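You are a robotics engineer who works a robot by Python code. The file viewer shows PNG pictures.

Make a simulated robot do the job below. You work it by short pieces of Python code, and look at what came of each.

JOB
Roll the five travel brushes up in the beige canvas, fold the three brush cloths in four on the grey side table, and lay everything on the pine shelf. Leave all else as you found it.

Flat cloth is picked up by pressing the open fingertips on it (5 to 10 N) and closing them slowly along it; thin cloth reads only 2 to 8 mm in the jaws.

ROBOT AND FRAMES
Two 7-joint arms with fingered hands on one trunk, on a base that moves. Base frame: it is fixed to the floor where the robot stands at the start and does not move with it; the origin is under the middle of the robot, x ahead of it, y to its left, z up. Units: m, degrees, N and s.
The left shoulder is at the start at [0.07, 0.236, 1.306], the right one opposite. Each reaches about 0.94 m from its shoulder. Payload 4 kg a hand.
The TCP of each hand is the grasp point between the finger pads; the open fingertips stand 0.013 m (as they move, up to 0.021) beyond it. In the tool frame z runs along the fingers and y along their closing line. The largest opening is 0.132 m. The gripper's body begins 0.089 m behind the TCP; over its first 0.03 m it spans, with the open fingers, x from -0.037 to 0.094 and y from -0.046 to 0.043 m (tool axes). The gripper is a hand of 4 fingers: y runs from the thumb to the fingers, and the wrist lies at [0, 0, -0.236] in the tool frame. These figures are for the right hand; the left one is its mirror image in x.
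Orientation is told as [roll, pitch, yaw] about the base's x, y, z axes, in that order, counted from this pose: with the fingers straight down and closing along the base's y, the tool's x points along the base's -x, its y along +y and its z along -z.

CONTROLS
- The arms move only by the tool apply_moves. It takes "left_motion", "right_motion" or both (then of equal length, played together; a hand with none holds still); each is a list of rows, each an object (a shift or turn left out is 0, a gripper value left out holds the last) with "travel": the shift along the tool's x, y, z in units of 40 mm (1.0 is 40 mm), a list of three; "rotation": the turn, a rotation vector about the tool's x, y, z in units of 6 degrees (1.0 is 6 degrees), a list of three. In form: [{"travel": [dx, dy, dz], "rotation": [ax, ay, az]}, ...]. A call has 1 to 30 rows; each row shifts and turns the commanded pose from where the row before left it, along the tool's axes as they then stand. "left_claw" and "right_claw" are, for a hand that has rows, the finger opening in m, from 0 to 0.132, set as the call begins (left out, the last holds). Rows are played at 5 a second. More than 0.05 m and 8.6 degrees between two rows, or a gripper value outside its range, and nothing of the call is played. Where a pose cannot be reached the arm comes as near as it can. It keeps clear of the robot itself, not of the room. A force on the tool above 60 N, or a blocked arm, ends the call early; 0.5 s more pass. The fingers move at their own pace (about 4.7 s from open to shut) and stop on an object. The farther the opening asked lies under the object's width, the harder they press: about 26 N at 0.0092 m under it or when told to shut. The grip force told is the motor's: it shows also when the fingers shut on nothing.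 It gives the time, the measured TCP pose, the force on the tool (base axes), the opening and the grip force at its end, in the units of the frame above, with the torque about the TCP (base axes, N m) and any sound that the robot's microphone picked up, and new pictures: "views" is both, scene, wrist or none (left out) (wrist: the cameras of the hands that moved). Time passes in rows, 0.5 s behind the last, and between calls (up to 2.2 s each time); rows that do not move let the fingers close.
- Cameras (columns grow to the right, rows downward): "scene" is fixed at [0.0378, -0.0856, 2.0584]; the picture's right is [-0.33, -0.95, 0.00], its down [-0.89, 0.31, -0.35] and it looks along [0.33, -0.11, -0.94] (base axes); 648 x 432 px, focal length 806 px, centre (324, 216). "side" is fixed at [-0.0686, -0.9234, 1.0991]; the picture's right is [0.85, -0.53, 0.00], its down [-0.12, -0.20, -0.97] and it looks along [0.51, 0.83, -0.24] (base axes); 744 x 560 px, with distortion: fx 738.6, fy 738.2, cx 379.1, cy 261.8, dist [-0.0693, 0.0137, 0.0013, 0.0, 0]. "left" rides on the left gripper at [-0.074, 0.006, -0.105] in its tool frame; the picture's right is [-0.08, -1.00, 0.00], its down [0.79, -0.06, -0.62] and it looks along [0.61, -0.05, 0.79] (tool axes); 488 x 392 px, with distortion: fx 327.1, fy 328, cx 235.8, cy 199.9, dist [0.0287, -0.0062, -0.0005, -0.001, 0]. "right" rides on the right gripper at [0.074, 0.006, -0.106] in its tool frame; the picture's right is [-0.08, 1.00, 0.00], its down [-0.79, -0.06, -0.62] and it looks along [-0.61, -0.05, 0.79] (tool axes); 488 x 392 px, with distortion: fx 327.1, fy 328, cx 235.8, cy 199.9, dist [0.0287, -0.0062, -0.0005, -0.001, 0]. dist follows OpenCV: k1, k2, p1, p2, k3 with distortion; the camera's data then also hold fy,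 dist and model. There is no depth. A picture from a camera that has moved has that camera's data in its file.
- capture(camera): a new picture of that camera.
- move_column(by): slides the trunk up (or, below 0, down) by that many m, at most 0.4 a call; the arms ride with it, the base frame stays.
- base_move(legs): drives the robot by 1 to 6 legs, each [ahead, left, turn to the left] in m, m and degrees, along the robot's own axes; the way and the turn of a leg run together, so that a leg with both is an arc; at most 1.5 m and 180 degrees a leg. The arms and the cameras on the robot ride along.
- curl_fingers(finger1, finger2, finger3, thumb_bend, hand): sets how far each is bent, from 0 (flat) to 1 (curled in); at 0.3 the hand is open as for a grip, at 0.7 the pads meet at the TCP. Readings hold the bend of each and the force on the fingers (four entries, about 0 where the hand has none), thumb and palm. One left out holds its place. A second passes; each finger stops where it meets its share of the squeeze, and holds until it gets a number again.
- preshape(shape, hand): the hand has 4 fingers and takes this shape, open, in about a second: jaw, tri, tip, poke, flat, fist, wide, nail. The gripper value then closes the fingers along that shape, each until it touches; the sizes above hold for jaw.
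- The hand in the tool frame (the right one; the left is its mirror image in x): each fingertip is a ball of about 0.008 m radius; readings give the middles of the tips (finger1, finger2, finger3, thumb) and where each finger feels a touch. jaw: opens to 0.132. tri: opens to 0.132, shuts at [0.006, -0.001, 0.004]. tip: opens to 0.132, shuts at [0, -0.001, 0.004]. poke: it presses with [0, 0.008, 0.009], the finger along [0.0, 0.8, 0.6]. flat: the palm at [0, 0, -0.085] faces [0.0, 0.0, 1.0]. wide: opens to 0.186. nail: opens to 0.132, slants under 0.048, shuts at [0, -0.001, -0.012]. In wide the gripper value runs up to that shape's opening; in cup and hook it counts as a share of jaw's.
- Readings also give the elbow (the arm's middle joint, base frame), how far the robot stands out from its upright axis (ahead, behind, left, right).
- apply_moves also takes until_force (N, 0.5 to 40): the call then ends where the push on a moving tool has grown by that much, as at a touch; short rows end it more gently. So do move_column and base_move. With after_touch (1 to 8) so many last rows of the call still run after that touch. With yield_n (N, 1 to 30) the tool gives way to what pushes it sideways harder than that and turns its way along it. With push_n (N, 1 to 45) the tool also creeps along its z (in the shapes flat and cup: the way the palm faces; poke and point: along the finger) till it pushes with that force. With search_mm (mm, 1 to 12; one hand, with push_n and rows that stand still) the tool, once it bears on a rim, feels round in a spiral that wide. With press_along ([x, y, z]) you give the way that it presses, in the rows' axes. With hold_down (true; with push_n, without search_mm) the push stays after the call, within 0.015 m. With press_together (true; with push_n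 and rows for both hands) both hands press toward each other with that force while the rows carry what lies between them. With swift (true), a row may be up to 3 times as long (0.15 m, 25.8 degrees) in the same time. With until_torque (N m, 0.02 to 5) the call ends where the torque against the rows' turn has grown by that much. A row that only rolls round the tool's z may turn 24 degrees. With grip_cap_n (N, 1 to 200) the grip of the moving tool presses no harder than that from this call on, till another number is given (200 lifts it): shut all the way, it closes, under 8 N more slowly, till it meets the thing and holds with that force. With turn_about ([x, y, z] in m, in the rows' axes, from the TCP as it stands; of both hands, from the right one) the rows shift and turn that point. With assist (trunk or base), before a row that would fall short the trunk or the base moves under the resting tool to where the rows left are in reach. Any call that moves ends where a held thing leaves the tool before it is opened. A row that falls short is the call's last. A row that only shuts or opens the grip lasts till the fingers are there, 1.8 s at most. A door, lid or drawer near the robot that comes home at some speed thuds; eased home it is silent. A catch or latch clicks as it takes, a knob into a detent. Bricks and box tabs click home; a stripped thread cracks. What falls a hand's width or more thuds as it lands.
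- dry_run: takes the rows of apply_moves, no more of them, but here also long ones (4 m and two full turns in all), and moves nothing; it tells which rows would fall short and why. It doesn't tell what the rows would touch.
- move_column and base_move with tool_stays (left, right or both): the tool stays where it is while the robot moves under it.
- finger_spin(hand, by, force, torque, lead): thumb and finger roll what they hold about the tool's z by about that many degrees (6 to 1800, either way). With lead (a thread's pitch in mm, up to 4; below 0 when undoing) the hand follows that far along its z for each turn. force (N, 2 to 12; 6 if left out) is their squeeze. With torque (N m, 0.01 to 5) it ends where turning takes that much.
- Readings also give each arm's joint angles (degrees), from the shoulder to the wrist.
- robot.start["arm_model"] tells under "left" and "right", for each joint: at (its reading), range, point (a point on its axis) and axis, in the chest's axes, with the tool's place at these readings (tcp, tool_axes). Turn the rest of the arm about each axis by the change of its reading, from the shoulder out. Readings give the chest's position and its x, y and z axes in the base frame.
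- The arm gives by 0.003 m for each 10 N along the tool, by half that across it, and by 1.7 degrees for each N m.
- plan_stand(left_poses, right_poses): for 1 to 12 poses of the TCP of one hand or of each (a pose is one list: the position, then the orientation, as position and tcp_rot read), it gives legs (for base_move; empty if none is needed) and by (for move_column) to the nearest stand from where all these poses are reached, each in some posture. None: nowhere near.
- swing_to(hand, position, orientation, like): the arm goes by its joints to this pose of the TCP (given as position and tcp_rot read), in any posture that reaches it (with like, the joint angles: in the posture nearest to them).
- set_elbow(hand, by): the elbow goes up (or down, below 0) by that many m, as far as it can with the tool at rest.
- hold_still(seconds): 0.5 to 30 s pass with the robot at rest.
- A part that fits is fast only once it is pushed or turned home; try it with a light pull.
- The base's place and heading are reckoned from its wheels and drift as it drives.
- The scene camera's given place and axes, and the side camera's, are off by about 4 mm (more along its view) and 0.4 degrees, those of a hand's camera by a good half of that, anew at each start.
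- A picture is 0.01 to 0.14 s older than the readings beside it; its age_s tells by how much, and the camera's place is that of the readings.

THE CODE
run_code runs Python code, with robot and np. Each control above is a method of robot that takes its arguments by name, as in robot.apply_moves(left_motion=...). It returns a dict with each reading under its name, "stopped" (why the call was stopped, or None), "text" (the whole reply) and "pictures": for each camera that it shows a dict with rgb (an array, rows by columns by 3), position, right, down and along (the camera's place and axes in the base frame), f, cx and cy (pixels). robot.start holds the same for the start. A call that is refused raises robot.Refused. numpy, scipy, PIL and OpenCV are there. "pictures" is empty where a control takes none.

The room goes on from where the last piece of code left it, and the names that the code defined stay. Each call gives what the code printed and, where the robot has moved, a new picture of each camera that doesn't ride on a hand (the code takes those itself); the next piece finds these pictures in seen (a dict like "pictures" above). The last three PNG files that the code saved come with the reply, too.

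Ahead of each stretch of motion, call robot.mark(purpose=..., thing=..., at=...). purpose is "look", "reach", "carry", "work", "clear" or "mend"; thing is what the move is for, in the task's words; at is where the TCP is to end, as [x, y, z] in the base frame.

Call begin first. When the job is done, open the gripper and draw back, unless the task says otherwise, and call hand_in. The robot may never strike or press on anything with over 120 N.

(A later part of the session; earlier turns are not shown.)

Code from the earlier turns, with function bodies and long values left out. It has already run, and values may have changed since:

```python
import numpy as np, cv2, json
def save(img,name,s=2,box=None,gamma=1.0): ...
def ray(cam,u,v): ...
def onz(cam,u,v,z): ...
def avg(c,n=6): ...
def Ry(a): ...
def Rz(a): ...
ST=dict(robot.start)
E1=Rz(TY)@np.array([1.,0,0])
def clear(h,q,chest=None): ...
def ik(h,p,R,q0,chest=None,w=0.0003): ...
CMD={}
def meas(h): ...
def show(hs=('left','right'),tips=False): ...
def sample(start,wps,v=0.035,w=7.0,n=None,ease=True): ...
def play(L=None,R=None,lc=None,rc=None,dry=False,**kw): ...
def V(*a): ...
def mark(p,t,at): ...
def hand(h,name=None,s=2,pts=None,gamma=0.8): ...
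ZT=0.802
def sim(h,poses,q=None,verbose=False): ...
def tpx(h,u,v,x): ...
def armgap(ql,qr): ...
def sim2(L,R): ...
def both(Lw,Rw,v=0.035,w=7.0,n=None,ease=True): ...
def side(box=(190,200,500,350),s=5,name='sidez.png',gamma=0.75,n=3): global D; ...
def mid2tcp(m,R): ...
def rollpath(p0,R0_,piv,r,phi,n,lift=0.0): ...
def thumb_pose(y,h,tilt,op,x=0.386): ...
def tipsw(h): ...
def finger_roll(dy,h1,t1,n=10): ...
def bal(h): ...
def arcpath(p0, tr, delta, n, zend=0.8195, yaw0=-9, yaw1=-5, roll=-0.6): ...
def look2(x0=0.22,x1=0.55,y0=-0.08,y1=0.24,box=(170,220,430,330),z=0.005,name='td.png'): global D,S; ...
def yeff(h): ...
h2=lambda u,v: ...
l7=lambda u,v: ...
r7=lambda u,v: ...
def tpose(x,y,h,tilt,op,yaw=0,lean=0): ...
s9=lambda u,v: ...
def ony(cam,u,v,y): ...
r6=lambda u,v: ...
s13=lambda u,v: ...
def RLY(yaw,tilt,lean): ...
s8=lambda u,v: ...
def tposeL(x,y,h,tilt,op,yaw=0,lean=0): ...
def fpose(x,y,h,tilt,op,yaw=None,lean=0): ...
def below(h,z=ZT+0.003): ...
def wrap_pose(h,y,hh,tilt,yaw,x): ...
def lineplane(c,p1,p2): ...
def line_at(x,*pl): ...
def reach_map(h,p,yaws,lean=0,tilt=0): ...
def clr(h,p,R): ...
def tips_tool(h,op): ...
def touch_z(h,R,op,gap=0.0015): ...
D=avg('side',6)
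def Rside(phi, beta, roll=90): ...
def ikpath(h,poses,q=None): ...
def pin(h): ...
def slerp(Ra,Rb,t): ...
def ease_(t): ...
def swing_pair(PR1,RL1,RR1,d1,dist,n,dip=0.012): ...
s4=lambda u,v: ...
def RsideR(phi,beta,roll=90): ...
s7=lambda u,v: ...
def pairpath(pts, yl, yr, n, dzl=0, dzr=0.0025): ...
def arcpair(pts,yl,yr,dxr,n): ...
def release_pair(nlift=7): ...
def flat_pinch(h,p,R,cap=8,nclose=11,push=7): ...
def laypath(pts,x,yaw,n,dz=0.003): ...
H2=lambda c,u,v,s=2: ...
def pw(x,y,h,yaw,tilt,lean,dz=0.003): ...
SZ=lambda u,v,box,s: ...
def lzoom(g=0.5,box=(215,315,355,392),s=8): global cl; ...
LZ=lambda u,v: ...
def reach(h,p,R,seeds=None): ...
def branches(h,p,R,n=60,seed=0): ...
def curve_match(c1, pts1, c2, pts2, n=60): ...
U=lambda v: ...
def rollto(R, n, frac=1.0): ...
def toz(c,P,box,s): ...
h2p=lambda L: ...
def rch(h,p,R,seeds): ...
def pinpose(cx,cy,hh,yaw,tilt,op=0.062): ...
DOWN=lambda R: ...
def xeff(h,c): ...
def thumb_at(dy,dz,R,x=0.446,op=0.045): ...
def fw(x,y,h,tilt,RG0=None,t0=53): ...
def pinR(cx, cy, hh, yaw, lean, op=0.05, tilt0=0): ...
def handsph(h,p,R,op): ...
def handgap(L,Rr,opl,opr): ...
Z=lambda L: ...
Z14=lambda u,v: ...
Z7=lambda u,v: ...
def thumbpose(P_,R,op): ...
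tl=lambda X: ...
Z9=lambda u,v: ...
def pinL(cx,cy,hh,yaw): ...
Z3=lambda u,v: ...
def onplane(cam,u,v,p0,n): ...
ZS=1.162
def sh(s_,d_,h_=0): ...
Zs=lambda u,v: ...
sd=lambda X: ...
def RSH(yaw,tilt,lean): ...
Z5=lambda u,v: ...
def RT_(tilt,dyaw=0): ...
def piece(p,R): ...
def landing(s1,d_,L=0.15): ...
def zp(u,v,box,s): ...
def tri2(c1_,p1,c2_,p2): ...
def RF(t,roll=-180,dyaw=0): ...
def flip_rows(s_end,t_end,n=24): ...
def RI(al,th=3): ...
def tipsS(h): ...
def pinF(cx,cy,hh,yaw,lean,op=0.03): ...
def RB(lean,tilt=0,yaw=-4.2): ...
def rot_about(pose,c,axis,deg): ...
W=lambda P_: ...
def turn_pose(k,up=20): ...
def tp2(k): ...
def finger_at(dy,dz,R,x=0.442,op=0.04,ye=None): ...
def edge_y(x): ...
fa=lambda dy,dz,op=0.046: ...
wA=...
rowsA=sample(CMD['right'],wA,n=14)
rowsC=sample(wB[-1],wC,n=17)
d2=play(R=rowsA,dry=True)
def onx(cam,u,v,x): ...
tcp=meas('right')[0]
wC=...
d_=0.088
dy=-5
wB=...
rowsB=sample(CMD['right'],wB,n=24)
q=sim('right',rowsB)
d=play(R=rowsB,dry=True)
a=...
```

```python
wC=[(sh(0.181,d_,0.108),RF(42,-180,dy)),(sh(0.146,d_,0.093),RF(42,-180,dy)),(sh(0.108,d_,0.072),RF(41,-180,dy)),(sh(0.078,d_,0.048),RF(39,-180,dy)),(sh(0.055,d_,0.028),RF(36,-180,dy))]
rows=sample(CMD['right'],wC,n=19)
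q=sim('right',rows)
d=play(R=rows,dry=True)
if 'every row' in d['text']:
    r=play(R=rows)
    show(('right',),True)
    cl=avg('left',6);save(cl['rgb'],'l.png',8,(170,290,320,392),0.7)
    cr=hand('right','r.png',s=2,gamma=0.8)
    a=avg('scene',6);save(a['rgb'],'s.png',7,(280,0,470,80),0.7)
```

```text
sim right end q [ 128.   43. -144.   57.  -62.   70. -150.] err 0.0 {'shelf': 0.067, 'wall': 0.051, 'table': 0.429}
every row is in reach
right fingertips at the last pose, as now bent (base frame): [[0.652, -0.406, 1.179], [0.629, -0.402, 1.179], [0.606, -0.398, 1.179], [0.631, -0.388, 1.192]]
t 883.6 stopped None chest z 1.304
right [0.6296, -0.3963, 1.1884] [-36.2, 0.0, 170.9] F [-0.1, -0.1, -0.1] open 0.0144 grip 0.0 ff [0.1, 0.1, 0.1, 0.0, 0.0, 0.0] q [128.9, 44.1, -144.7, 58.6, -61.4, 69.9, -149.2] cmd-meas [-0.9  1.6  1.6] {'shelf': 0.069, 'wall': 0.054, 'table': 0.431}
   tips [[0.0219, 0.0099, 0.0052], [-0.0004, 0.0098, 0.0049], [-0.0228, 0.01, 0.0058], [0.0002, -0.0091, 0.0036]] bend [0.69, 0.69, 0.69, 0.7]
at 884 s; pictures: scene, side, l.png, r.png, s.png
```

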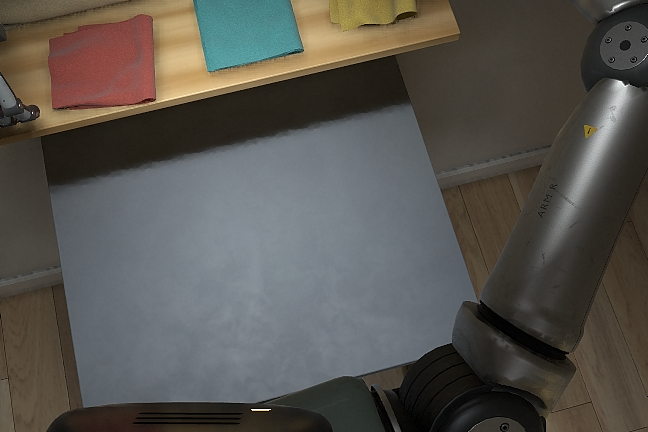

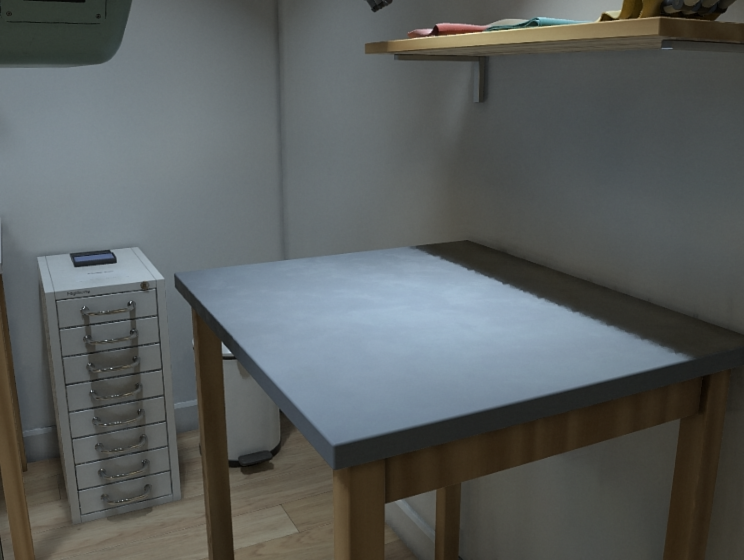

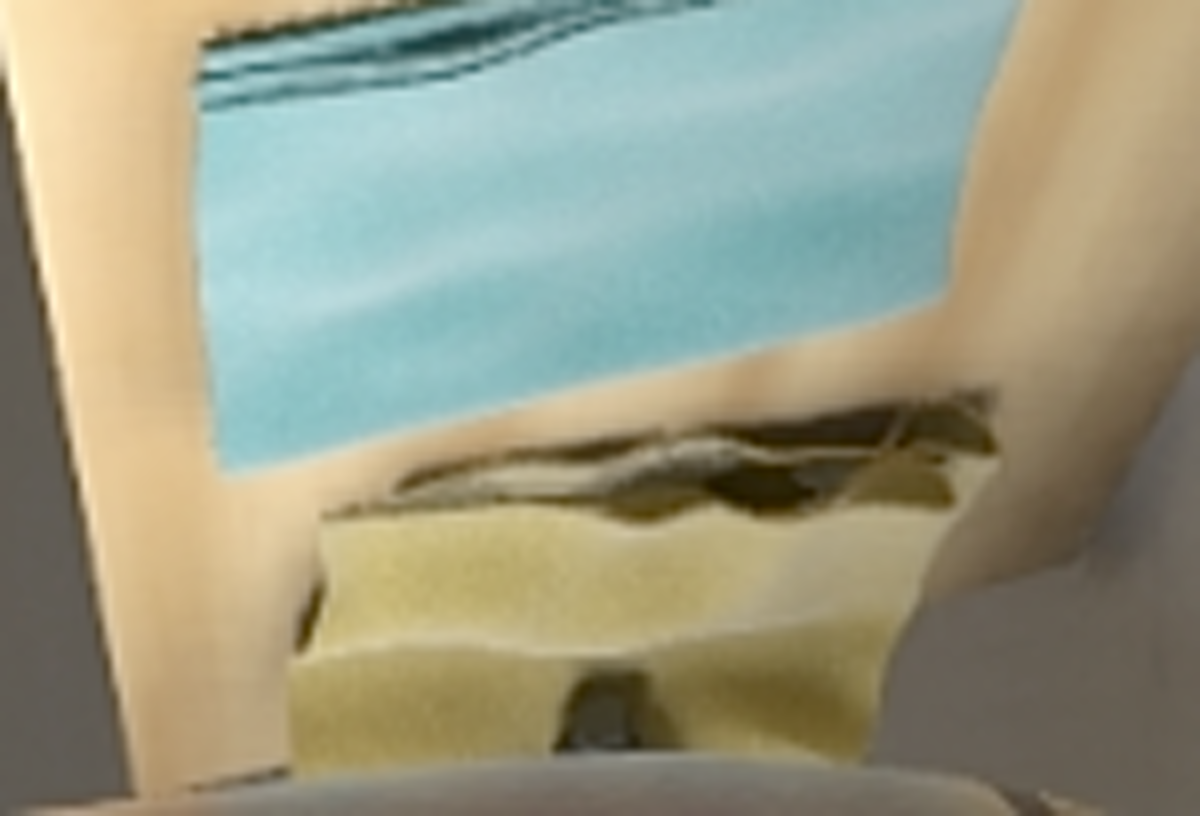

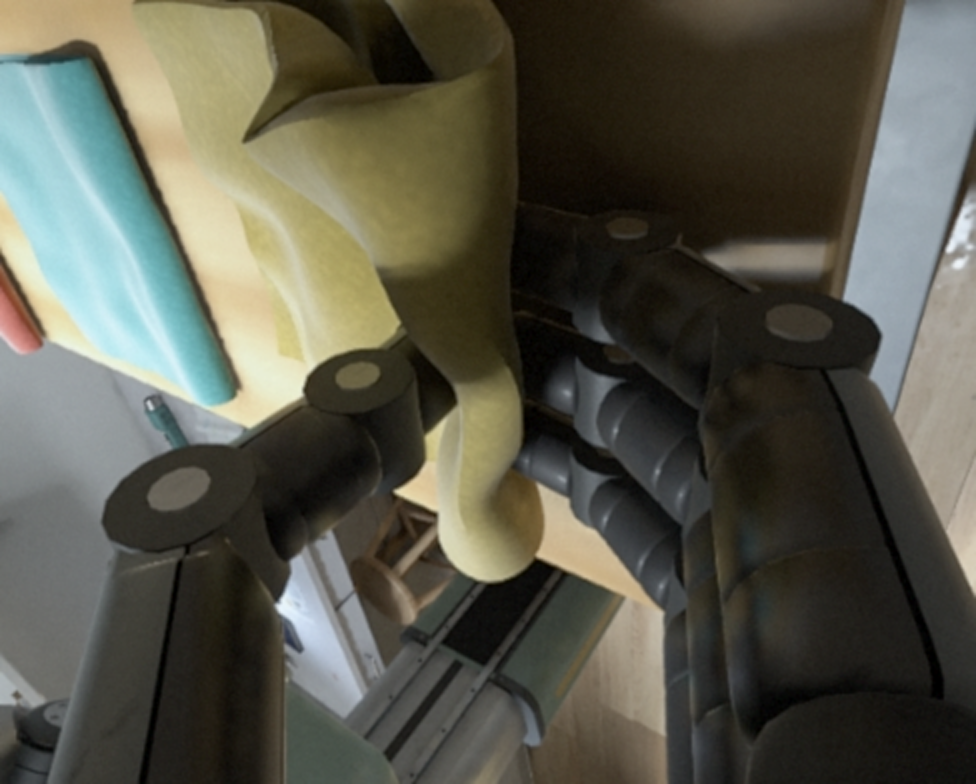

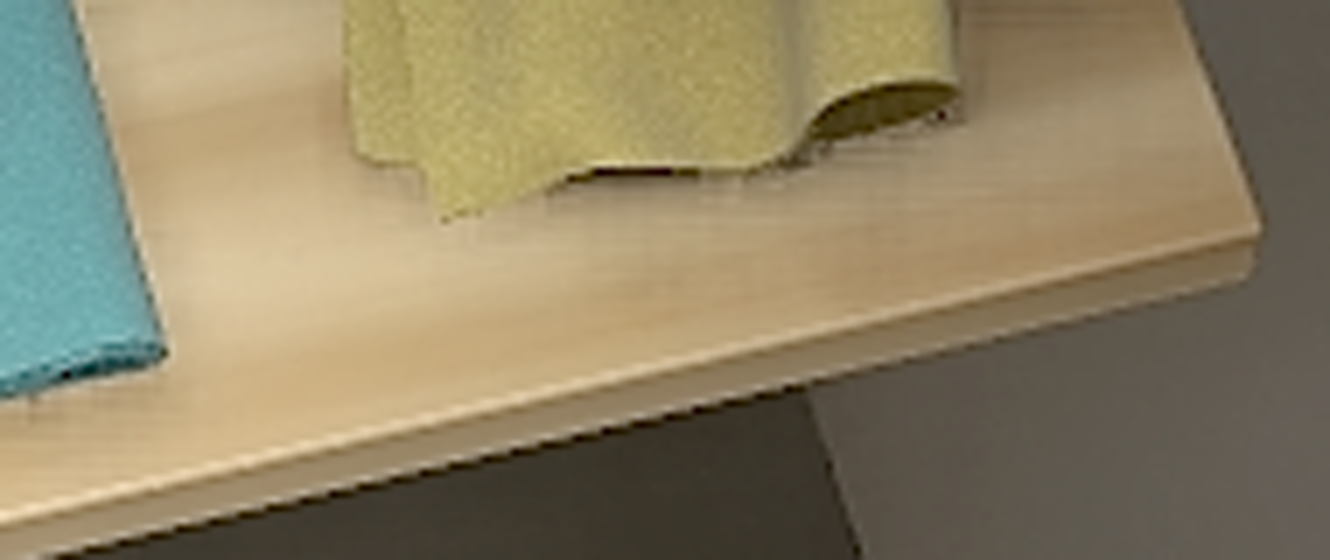

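```python
wps=[(sh(0.048,d_,0.032),RF(31,-180,-7)),(sh(0.028,d_-0.002,0.034),RF(25,-180,-9)),(sh(0.008,d_-0.006,0.042),RF(22,-180,-12)),(sh(0.0,0.06,0.07),RF(20,-180,-18))]
rows=[(sh(0.0545,d_,0.031),RF(35,-180,-5))]*2;rows+=sample(rows[-1],wps,n=9)
q=sim('right',rows)
d=play(R=rows,dry=True)
if 'every row' in d['text']:
    mark('clear','yellow brush cloth',rows[-1][0])
    r=play(R=rows,rc=0.028)
    show(('right',),True)
    cl=avg('left',6);save(cl['rgb'],'l.png',8,(170,290,320,392),0.7)
    cr=hand('right','r.png',s=2,gamma=0.8)
    side((520,0,744,60),6)
```

```text
sim right end q [ 137.   43. -143.   59.  -82.   54. -150.] err 0.0 {'shelf': 0.071, 'wall': 0.051, 'table': 0.433}
every row is in reach
right fingertips at the last pose, as now bent (base frame): [[0.616, -0.466, 1.223], [0.595, -0.457, 1.223], [0.574, -0.448, 1.223], [0.602, -0.441, 1.231]]
t 886.3 stopped None chest z 1.304
right [0.5984, -0.4503, 1.2308] [-20.0, -0.3, 158.0] F [0.2, -0.1, -0.3] open 0.0285 grip 0.1 ff [0.0, 0.1, 0.1, 0.1, 0.1, 0.0] q [137.9, 43.0, -144.9, 59.9, -81.1, 55.0, -149.8] cmd-meas [-1.7  2.8  1.2] {'shelf': 0.129, 'wall': 0.092, 'table': 0.463}
   tips [[0.0232, 0.0228, 0.0046], [-0.0005, 0.0218, 0.0054], [-0.0233, 0.022, 0.0045], [0.0002, -0.0241, 0.0038]] bend [0.62, 0.61, 0.61, 0.61]
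at 886 s; pictures: scene, side, l.png, r.png, sidez.png
```

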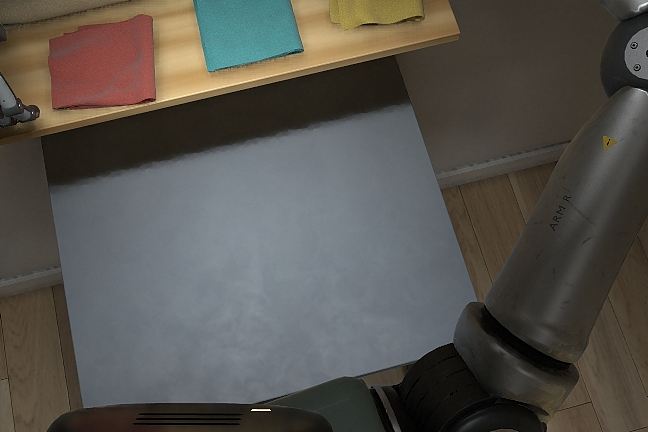

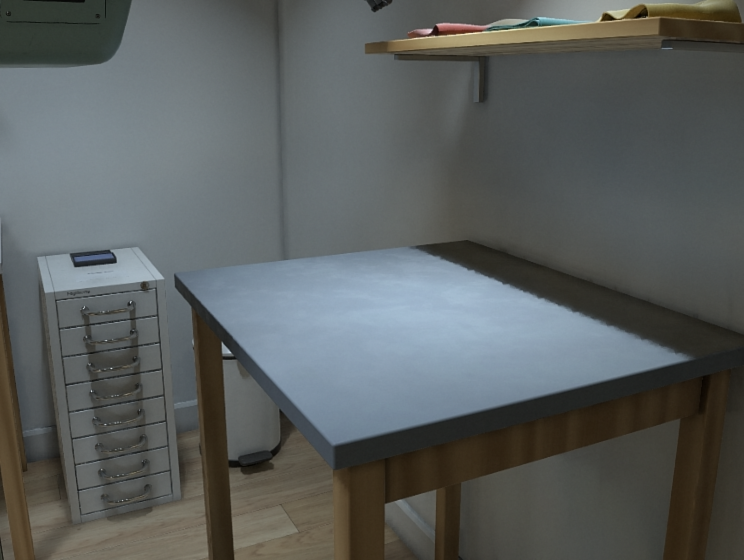

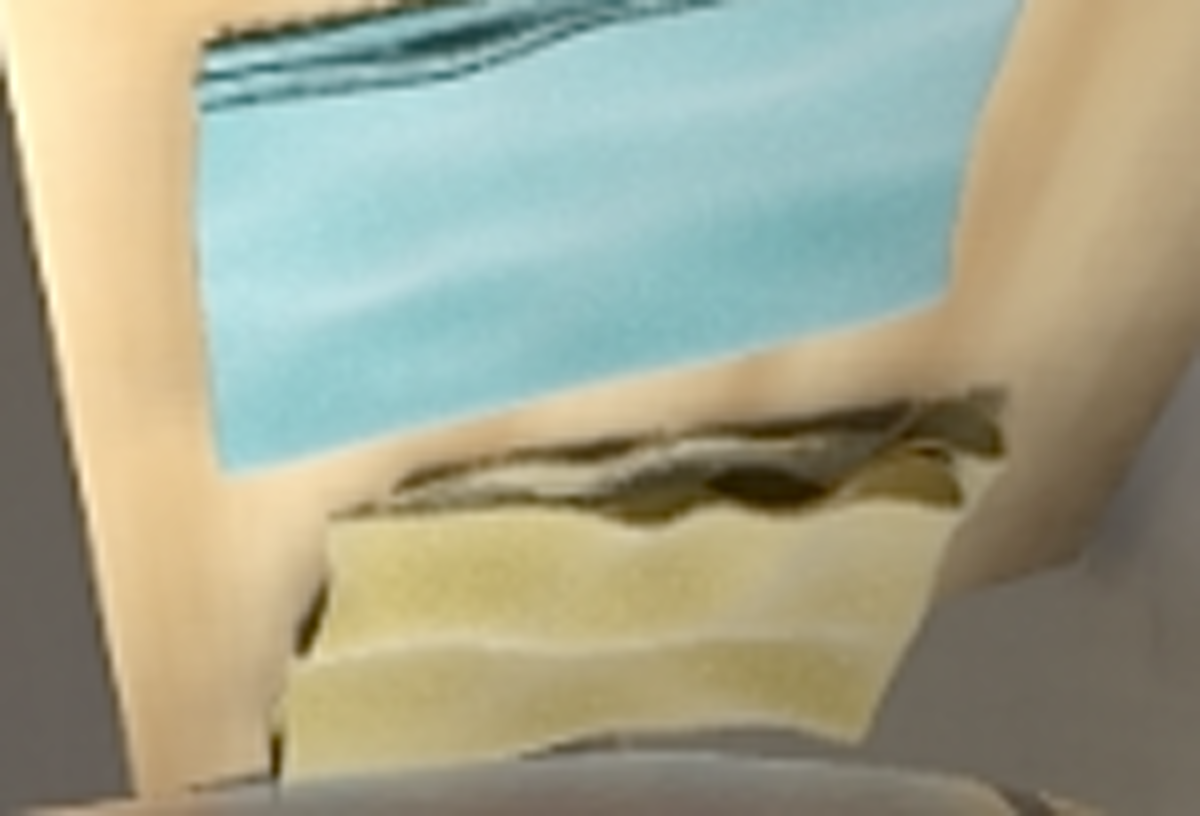

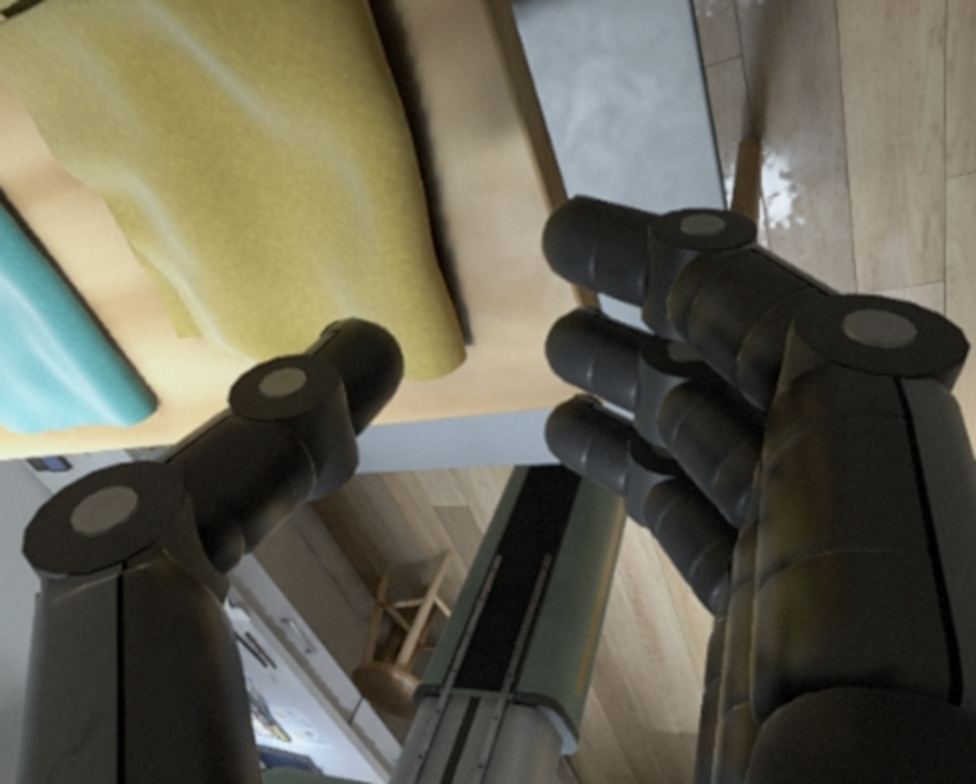

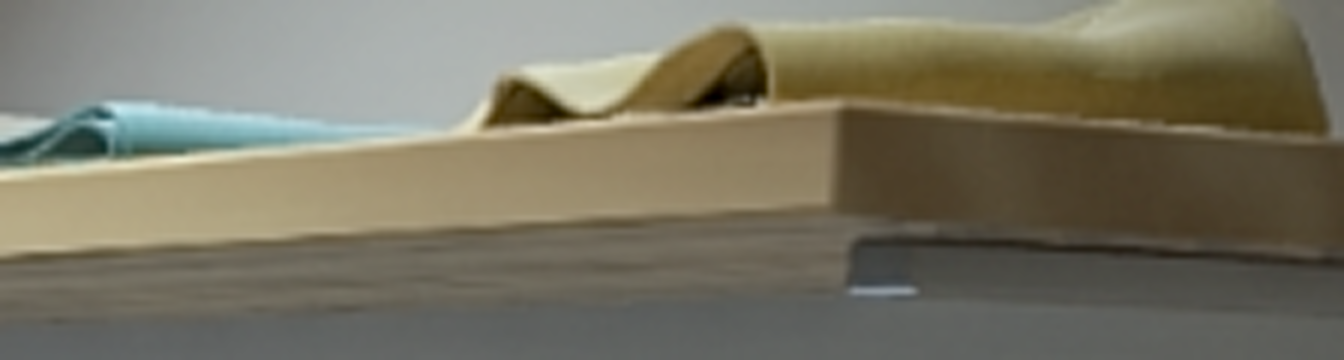

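```python
cr=avg('right',6);a=avg('scene',8);save(a['rgb'],'s.png',7,(280,0,470,80),0.7)
bl=(170,290);bd=(520,0)
def ond(cam,u,v,dd):
    o,d=ray(cam,u,v);t=(dd-sd(o)[1])/(d@E1);return np.round(sd(o+d*t),4)
for dd in (0.02,0.03): print('near tube top',ond(D,*SZ(735,25,bd,6),dd),'ripple',ond(D,*SZ(510,75,bd,6),dd))
for dd in (0.13,0.15): print('far end',ond(D,*SZ(1270,0,bd,6),dd),ond(D,*SZ(1330,135,bd,6),dd))
for nm,p in (('far fold top',(865,742)),('far open top',(962,508)),('far open low',(1003,455)),('far open bottom',(1003,388))):
    print(nm,[ond(cl,*SZ(*p,bl,8),dd) for dd in (0.135,0.145,0.155,0.165)])
for nm,p in (('top near',(445,220)),('low near',(355,160))): print(nm,np.round(sd(onz(a,*SZ(*p,(280,0),7),ZS+0.003)),4))
save(cr['rgb'],'r.png',4,(0,0,260,230),0.9)
```

```text
near tube top [0.0351 0.02   0.0171] ripple [0.087  0.02   0.0127]
near tube top [0.0446 0.03   0.0184] ripple [0.0974 0.03   0.014 ]
far end [0.0154 0.13   0.0266] [0.0007 0.13   0.0028]
far end [0.0308 0.15   0.0292] [0.0157 0.15   0.0047]
far fold top [array([0.0894, 0.135 , 0.0376]), array([0.0437, 0.145 , 0.0272]), array([-0.0021,  0.155 ,  0.0167]), array([-0.0479,  0.165 ,  0.0063])]
far open top [array([0.2079, 0.135 , 0.0363]), array([0.1719, 0.145 , 0.0258]), array([0.136 , 0.155 , 0.0152]), array([0.1   , 0.165 , 0.0047])]
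far open low [array([0.2391, 0.135 , 0.0397]), array([0.2057, 0.145 , 0.0294]), array([0.1723, 0.155 , 0.0191]), array([0.139 , 0.165 , 0.0088])]
far open bottom [array([0.2505, 0.135 , 0.0342]), array([0.2181, 0.145 , 0.0234]), array([0.1857, 0.155 , 0.0127]), array([0.1532, 0.165 , 0.0019])]
top near [0.1458 0.0387 0.003 ]
low near [0.1585 0.0555 0.003 ]
at 886 s; pictures: s.png, r.png
```

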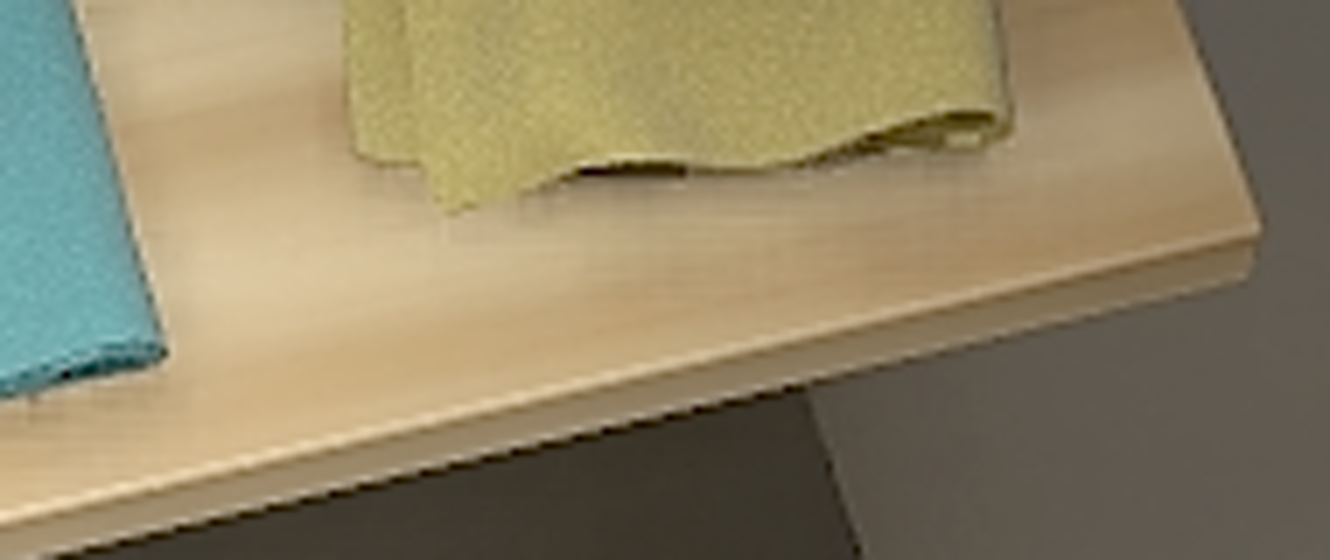

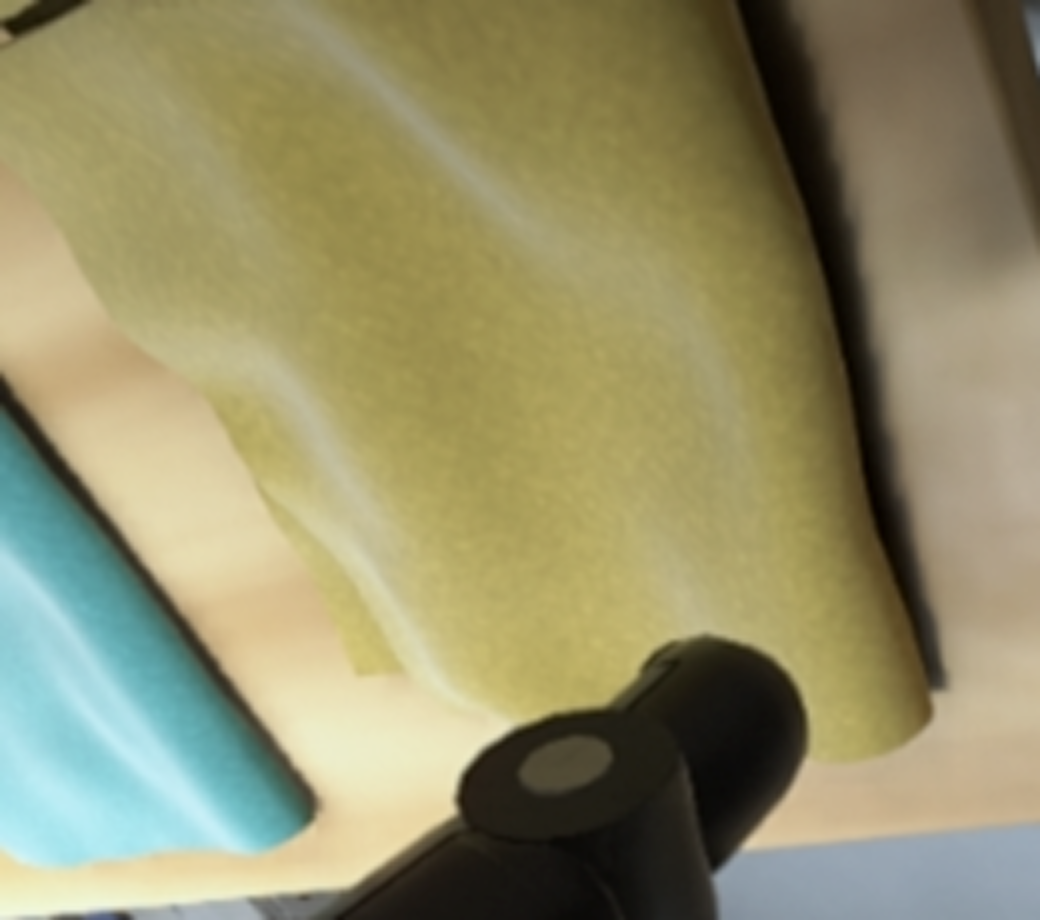

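```python
def RQ(lean,dyaw=0,al=0): return Rz(-4.2)@Ry(al)@Rz(90+dyaw)@RLY(0,0,lean)
qr=np.array(ST['right_joint angles'],float)
for lean in (0,8,15,25):
    for h_ in (0.06,0.016):
        q,e=ik('right',sh(0.05,0.093,h_),RQ(lean),qr);print('yellow',lean,h_,q.round(0),round(e,3),clear('right',q))
def pinS(s_,d_,h_,yaw,lean,op,tl=0):
    p,R=pinR(*sh(s_,d_)[:2],h_+ZS-ZT,yaw,lean,op)
    f=p+R@V(0.023,op/2+0.008,0.0055);t=p+R@V(0,-(op/2+0.0095),0.004)
    return rot_about((p,R),(f+t)/2,np.cross(V(0,0,1),f-t),tl) if tl else (p,R)
def tipsP(P_,op,hd='right'):
    sg=1 if hd=='right' else -1
    return np.round([sd(P_[0]+P_[1]@v) for v in (V(sg*0.023,op/2+0.008,0.005),V(0,op/2+0.008,0.005),V(-sg*0.023,op/2+0.008,0.005),V(0,-op/2-0.0097,0.004))],4)
for yaw in (70,86,100):
  for s_ in (0.437,0.545):
    P_=pinS(s_,0.066,0.0126,yaw,35,0.05);q,e=ik('right',*P_,[125,25,-125,80,-60,50,-20]);print(yaw,s_,q.round(0),round(e,3),clear('right',q),tipsP(P_,0.05).tolist())
ql=np.array(ST['left_joint angles'],float)
for t in (38,50):
  for s_,h_ in ((0.64,-0.01),(0.585,0.025)):
    q,e=ik('left',sh(s_,0.07,h_),RT_(-t),[110,40,-100,80,-60,40,-60]);print('L',t,s_,q.round(0),round(e,3),clear('left',q))
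print(ql)
```

```text
yellow 0 0.06 [ 133.   27. -145.   59.  -82.   47.  -69.] 0.098 {'shelf': 0.117, 'wall': 0.097, 'table': 0.463}
yellow 0 0.016 [ 127.   28. -143.   57.  -82.   45.  -69.] 0.0 {'shelf': 0.076, 'wall': 0.09, 'table': 0.438}
yellow 8 0.06 [ 131.   29. -145.   55.  -82.   53.  -73.] 0.084 {'shelf': 0.116, 'wall': 0.096, 'table': 0.463}
yellow 8 0.016 [ 126.   31. -142.   54.  -82.   50.  -73.] 0.0 {'shelf': 0.075, 'wall': 0.09, 'table': 0.437}
yellow 15 0.06 [ 130.   31. -145.   51.  -82.   59.  -76.] 0.083 {'shelf': 0.114, 'wall': 0.096, 'table': 0.463}
yellow 15 0.016 [ 125.   32. -142.   50.  -82.   56.  -77.] 0.0 {'shelf': 0.072, 'wall': 0.09, 'table': 0.434}
yellow 25 0.06 [ 128.   34. -145.   47.  -82.   68.  -80.] 0.096 {'shelf': 0.107, 'wall': 0.098, 'table': 0.463}
yellow 25 0.016 [ 122.   33. -145.   44.  -82.   68.  -83.] 0.0 {'shelf': 0.066, 'wall': 0.09, 'table': 0.426}
70 0.437 [ 116.   23. -109.   76.  -52.   41.    3.] 0.0 {'shelf': 0.052, 'wall': 0.112, 'table': 0.414} [[0.4373, 0.0303, 0.013], [0.4554, 0.038, 0.025], [0.4735, 0.0457, 0.0369], [0.4364, 0.1018, 0.0126]]
70 0.545 [ 113.    8. -107.   64.  -51.   40.    7.] 0.0 {'shelf': 0.052, 'wall': 0.112, 'table': 0.414} [[0.5453, 0.0303, 0.013], [0.5634, 0.038, 0.025], [0.5815, 0.0457, 0.0369], [0.5444, 0.1018, 0.0126]]
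86 0.437 [ 117.   15. -117.   64.  -53.   57.  -16.] 0.0 {'shelf': 0.052, 'wall': 0.08, 'table': 0.414} [[0.4274, 0.0317, 0.013], [0.4469, 0.0341, 0.025], [0.4665, 0.0365, 0.0369], [0.4463, 0.1006, 0.0126]]
86 0.545 [ 114.    0. -117.   51.  -49.   59.   -9.] 0.0 {'shelf': 0.052, 'wall': 0.08, 'table': 0.414} [[0.5354, 0.0317, 0.013], [0.5549, 0.0341, 0.025], [0.5745, 0.0365, 0.0369], [0.5543, 0.1006, 0.0126]]
100 0.437 [ 118.    7. -131.   55.  -45.   74.  -25.] 0.0 {'shelf': 0.052, 'wall': 0.052, 'table': 0.414} [[0.4194, 0.035, 0.013], [0.4389, 0.0326, 0.025], [0.4584, 0.0302, 0.0369], [0.4544, 0.0973, 0.0126]]
100 0.545 [ 114.   -8. -131.   39.  -36.   78.  -13.] 0.0 {'shelf': 0.052, 'wall': 0.052, 'table': 0.414} [[0.5274, 0.035, 0.013], [0.5469, 0.0326, 0.025], [0.5664, 0.0302, 0.0369], [0.5624, 0.0973, 0.0126]]
L 38 0.64 [ 121.   34. -134.   70.  -38.   62. -126.] 0.0 {'shelf': 0.071, 'wall': 0.063, 'table': 0.393}
L 38 0.585 [ 122.   31. -128.   72.  -41.   60. -121.] 0.0 {'shelf': 0.068, 'wall': 0.063, 'table': 0.424}
L 50 0.64 [ 114.   40. -128.   69.  -31.   67. -123.] 0.0 {'shelf': 0.076, 'wall': 0.063, 'table': 0.38}
L 50 0.585 [ 115.   38. -121.   72.  -35.   62. -119.] 0.0 {'shelf': 0.06, 'wall': 0.063, 'table': 0.408}
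[ 134.8   23.  -119.5   88.4  -65.5   33.1  -29.5]
at 886 s; pictures: none, as the robot has not moved
```

```python
hov=(sh(0.055,0.088,0.055),RQ(3,0,-6))
rows=sample(CMD['right'],[(sh(0.025,0.07,0.072),slerp(CMD['right'][1],hov[1],0.55)),hov],n=13)
q=sim('right',rows);d=play(R=rows,dry=True)
if 'every row' in d['text']:
    mark('reach','yellow brush cloth',hov[0])
    r=play(R=rows,rc=0.07)
    show(('right',));print(tipsS('right'))
    cr=hand('right','r.png',s=2,gamma=0.8)
    cl=avg('left',6);save(cl['rgb'],'l.png',8,(170,290,320,392),0.7)
```

```text
sim right end q [ 133.   35. -136.   65.  -82.   38.  -65.] err 0.0 {'shelf': 0.114, 'wall': 0.092, 'table': 0.463}
every row is in reach
right fingertips at the last pose, as now bent (base frame): [[0.607, -0.418, 1.207], [0.609, -0.395, 1.209], [0.61, -0.372, 1.21], [0.654, -0.399, 1.214]]
t 890.0 stopped None chest z 1.3049
right [0.6303, -0.3972, 1.2159] [-5.8, -3.3, 86.2] F [0.0, -0.3, -0.7] open 0.0696 grip 0.0 ff [0.0, 0.1, 0.0, 0.0, 0.0, 0.0] q [134.1, 35.0, -137.3, 65.9, -81.1, 39.4, -64.7] cmd-meas [-1.6  2.5  1.1] {'shelf': 0.116, 'wall': 0.108, 'table': 0.464}
[[0.0297 0.048  0.0427]
 [0.053  0.0482 0.0446]
 [0.0757 0.0468 0.0456]
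 [0.0532 0.1333 0.054 ]]
at 890 s; pictures: scene, side, r.png, l.png
```

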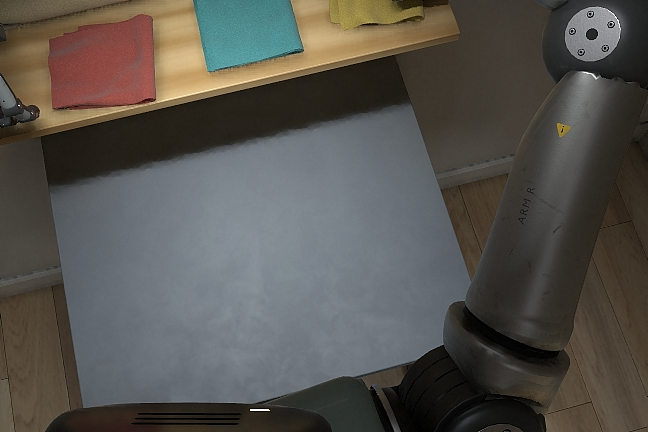

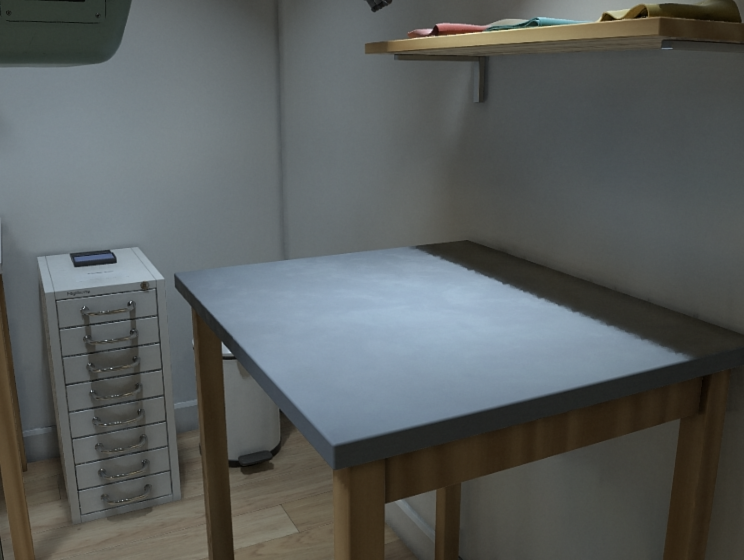

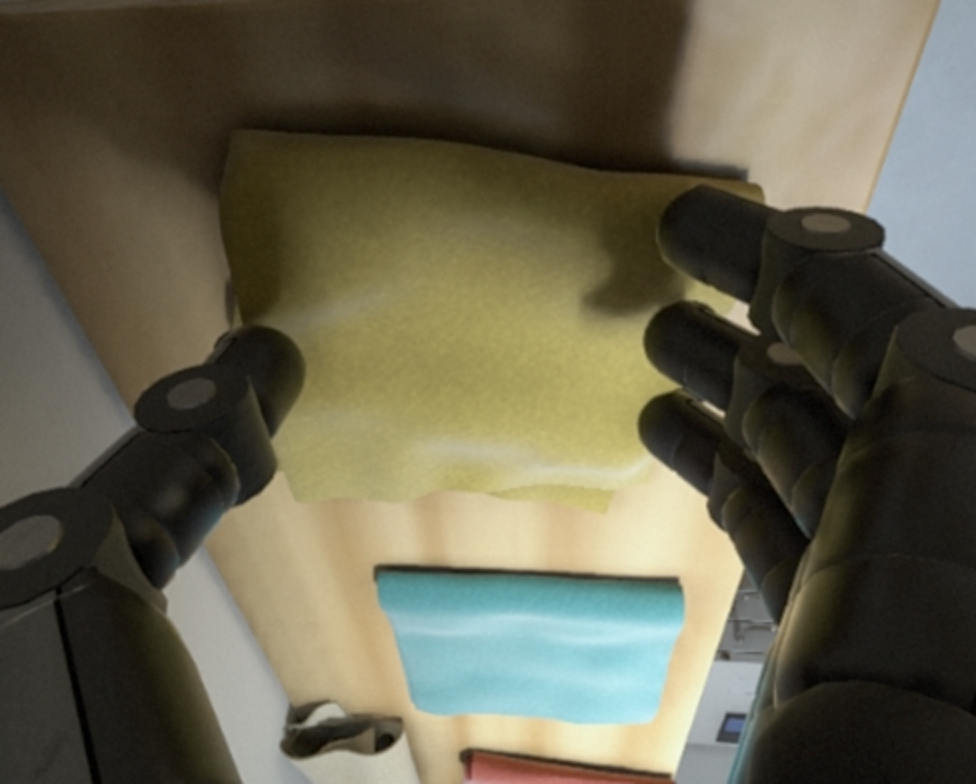

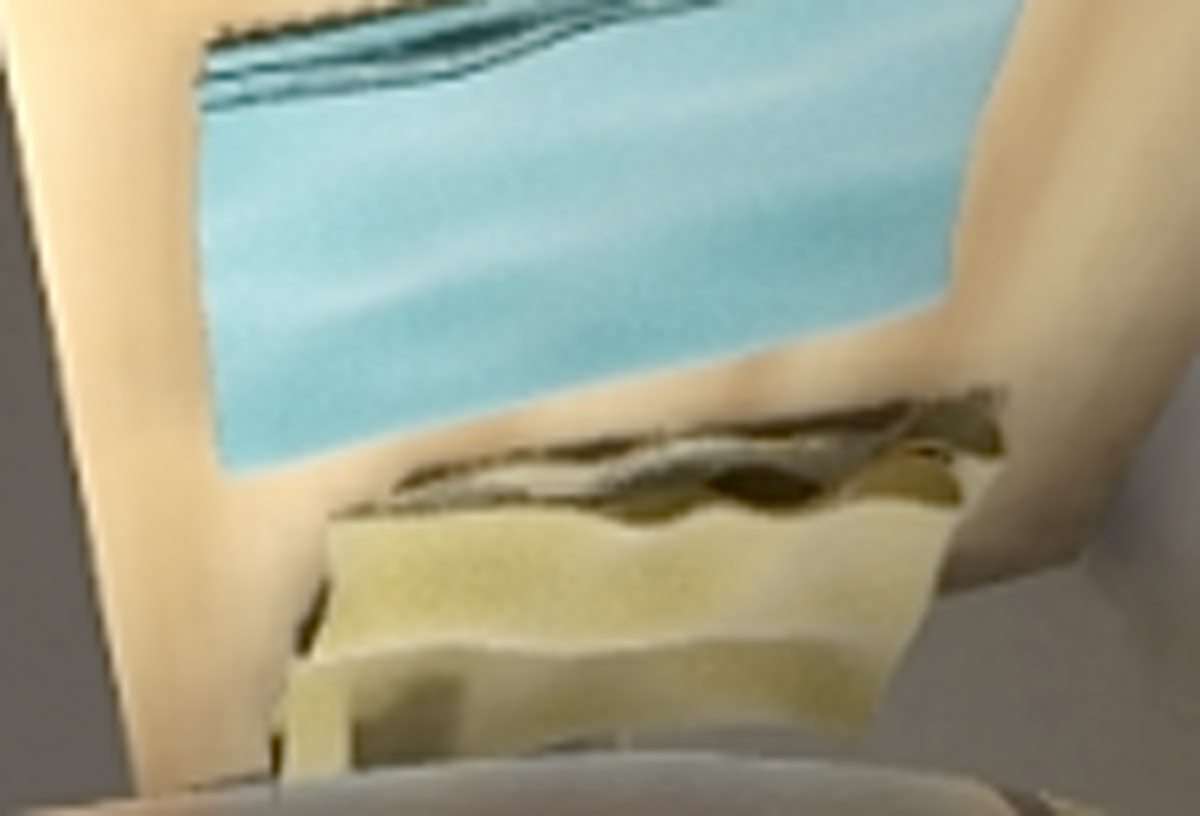

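```python
for p,h_ in (((234,130),0.012),((222,205),0.03),((763,187),0.01)): print(np.round(sd(onz(cr,*SZ(*p,(0,0),2),ZS+h_)),4))
pr=(sh(0.047,0.087,0.021),RQ(1,0,0.8))
rows=sample(CMD['right'],[(sh(0.049,0.087,0.040),RQ(2,0,-1.5)),pr],n=6)
d=play(R=rows,dry=True)
if 'every row' in d['text']:
    mark('work','yellow brush cloth',pr[0])
    r=play(R=rows+[pr]*6,push_n=5,press_along=DOWN(pr[1]))
    show(('right',));print(tipsS('right'),ST['right_wrist_torque'])
    cr=hand('right','r.png',s=2,gamma=0.8)
    side((520,0,744,60),6)
```

```text
[0.0202 0.1432 0.012 ]
[0.0292 0.142  0.03  ]
[0.0379 0.0275 0.01  ]
every row is in reach
right fingertips at the last pose, as now bent (base frame): [[0.584, -0.425, 1.177], [0.586, -0.402, 1.178], [0.587, -0.379, 1.178], [0.672, -0.408, 1.177]]
t 892.6 stopped None chest z 1.3046
right [0.6294, -0.4041, 1.1782] [0.8, -1.3, 85.7] F [0.5, 0.8, 4.6] open 0.0696 grip 0.1 ff [0.0, 0.0, 0.1, 0.0, 0.0, 0.0] q [127.6, 29.2, -142.1, 57.3, -83.5, 44.9, -70.4] cmd-meas [0. 0. 0.] {'shelf': 0.079, 'wall': 0.096, 'table': 0.441}
[[0.0227 0.0465 0.0107]
 [0.0462 0.0465 0.0113]
 [0.0687 0.0458 0.012 ]
 [0.046  0.1326 0.0113]] [0.01, 0.09, 0.04]
at 893 s; pictures: scene, side, r.png, sidez.png
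```

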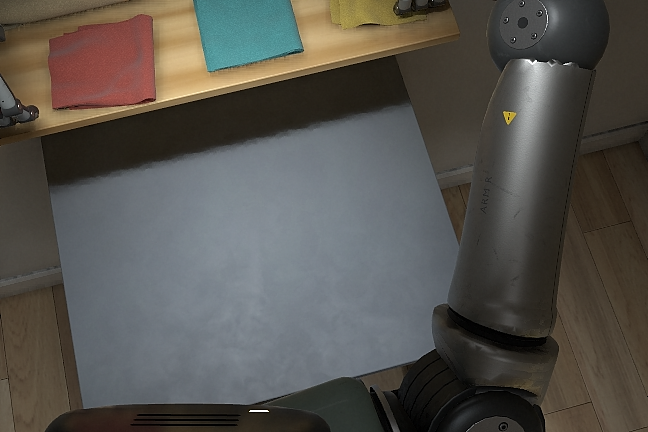

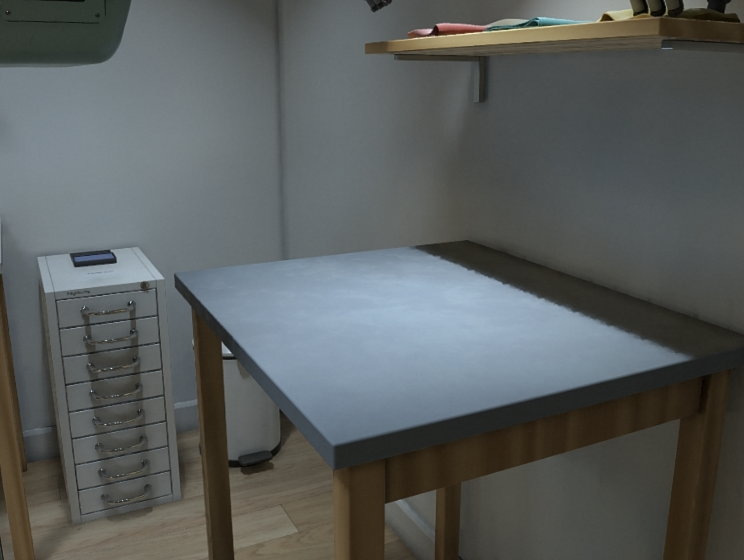

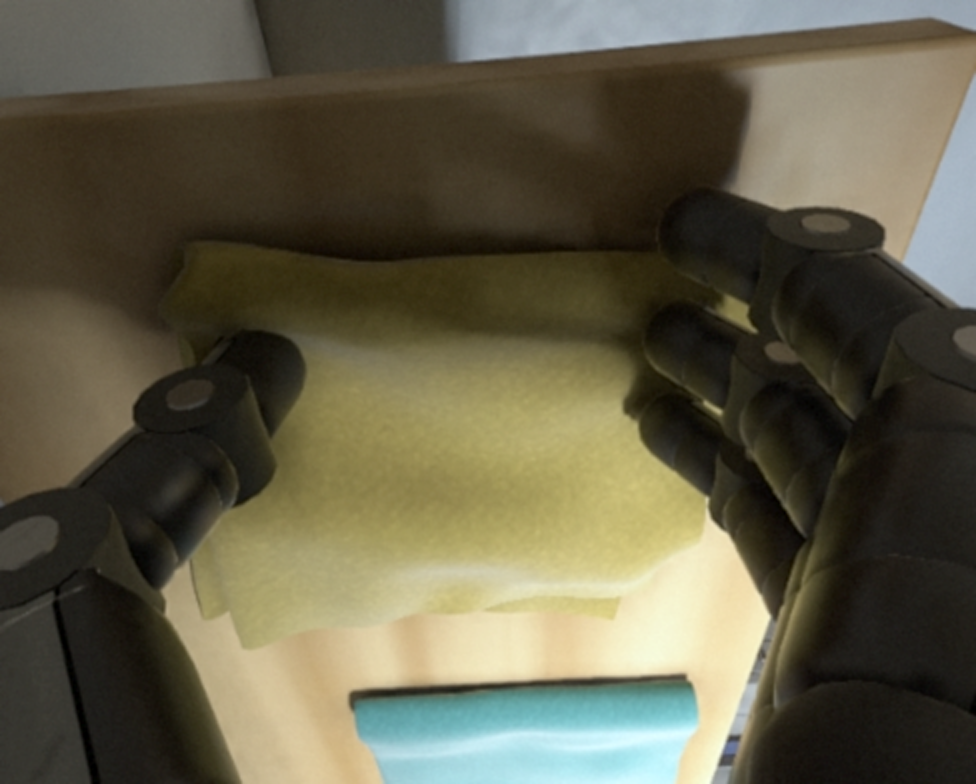

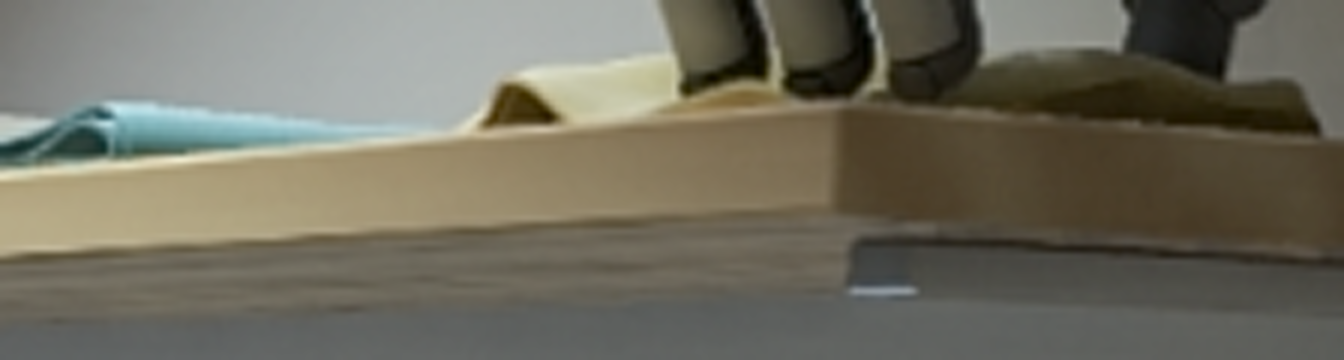

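```python
cur=CMD['right']
up=(cur[0]+V(-0.002,0.004,0.035),RQ(4,0,-3))
r1=sample(cur,[up],n=4)
hovR=pinS(0.440,0.064,0.030,70,35,0.05)
r2=sample(up,[(sh(0.14,0.075,0.075),RQ(15,-6,-6)),(sh(0.33,0.068,0.075),slerp(RQ(15,-6,-6),hovR[1],0.8)),hovR],n=20)
preL=(sh(0.680,0.070,0.035),RT_(-38))
l2=sample(CMD['left'],[(sh(0.63,0.045,0.09),slerp(CMD['left'][1],preL[1],0.5)),preL],n=20)
q=sim('right',r1+r2);q=sim('left',l2)
print(min(handgap(x,y,0.09,0.07)[0] for x,y in zip(l2,r2)))
d=play(L=[CMD['left']]*4+l2,R=r1+r2,dry=True)
if 'every row' in d['text']:
    mark('clear','yellow brush cloth',up[0]);r=play(R=r1)
    mark('mend','red brush cloth',hovR[0]);r=play(L=l2,R=r2,lc=0.022,rc=0.05)
    show();print(tipsS('right'),tipsS('left'),ST['right_wrist_torque'])
    cr=hand('right','r.png',s=2,gamma=0.8)
    cl=hand('left','l.png',s=2,gamma=0.8)
    side((520,0,744,60),6)
```

```text
sim right end q [ 113.   23. -101.   73.  -62.   38.   -2.] err 0.0 {'shelf': 0.069, 'wall': 0.094, 'table': 0.431}
sim left end q [ 127.   33. -143.   66.  -32.   72. -123.] err 0.0 {'shelf': 0.13, 'wall': 0.063, 'table': 0.445}
0.139
every row is in reach
left fingertips at the last pose, as now bent (base frame): [[0.683, 0.265, 1.159], [0.66, 0.268, 1.16], [0.637, 0.27, 1.16], [0.654, 0.185, 1.226]]
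right fingertips at the last pose, as now bent (base frame): [[0.588, -0.003, 1.191], [0.597, 0.015, 1.202], [0.606, 0.032, 1.215], [0.677, -0.016, 1.187]]
t 899.1 stopped None chest z 1.3046
left [0.6566, 0.2297, 1.1952] [-37.9, -0.1, -4.4] F [1.0, 1.3, 0.3] open 0.0234 grip 0.1 ff [0.1, 0.1, 0.0, 0.0, 0.0, 0.1] q [124.9, 33.5, -136.9, 64.8, -45.8, 69.6, -133.4] cmd-meas [-0.1  0.2  1.8] {'shelf': 0.131, 'wall': 0.067, 'table': 0.445}
right [0.6365, -0.0033, 1.1986] [13.0, -31.0, 62.7] F [0.1, 0.0, -0.3] open 0.0504 grip 0.0 ff [0.1, 0.1, 0.0, 0.1, 0.0, 0.1] q [112.8, 23.6, -100.4, 75.0, -61.7, 37.3, -1.4] cmd-meas [0.1 0.7 3.5] {'shelf': 0.069, 'wall': 0.119, 'table': 0.431}
[[0.4402 0.0287 0.0262]
 [0.4574 0.0366 0.0389]
 [0.4763 0.0438 0.0504]
 [0.4387 0.0986 0.0271]] [[0.6917 0.093  0.0174]
 [0.6911 0.0699 0.0169]
 [0.6924 0.0469 0.0177]
 [0.6613 0.0698 0.044 ]] [0.03, 0.04, 0.0]
at 899 s; pictures: scene, side, r.png, l.png, sidez.png
```

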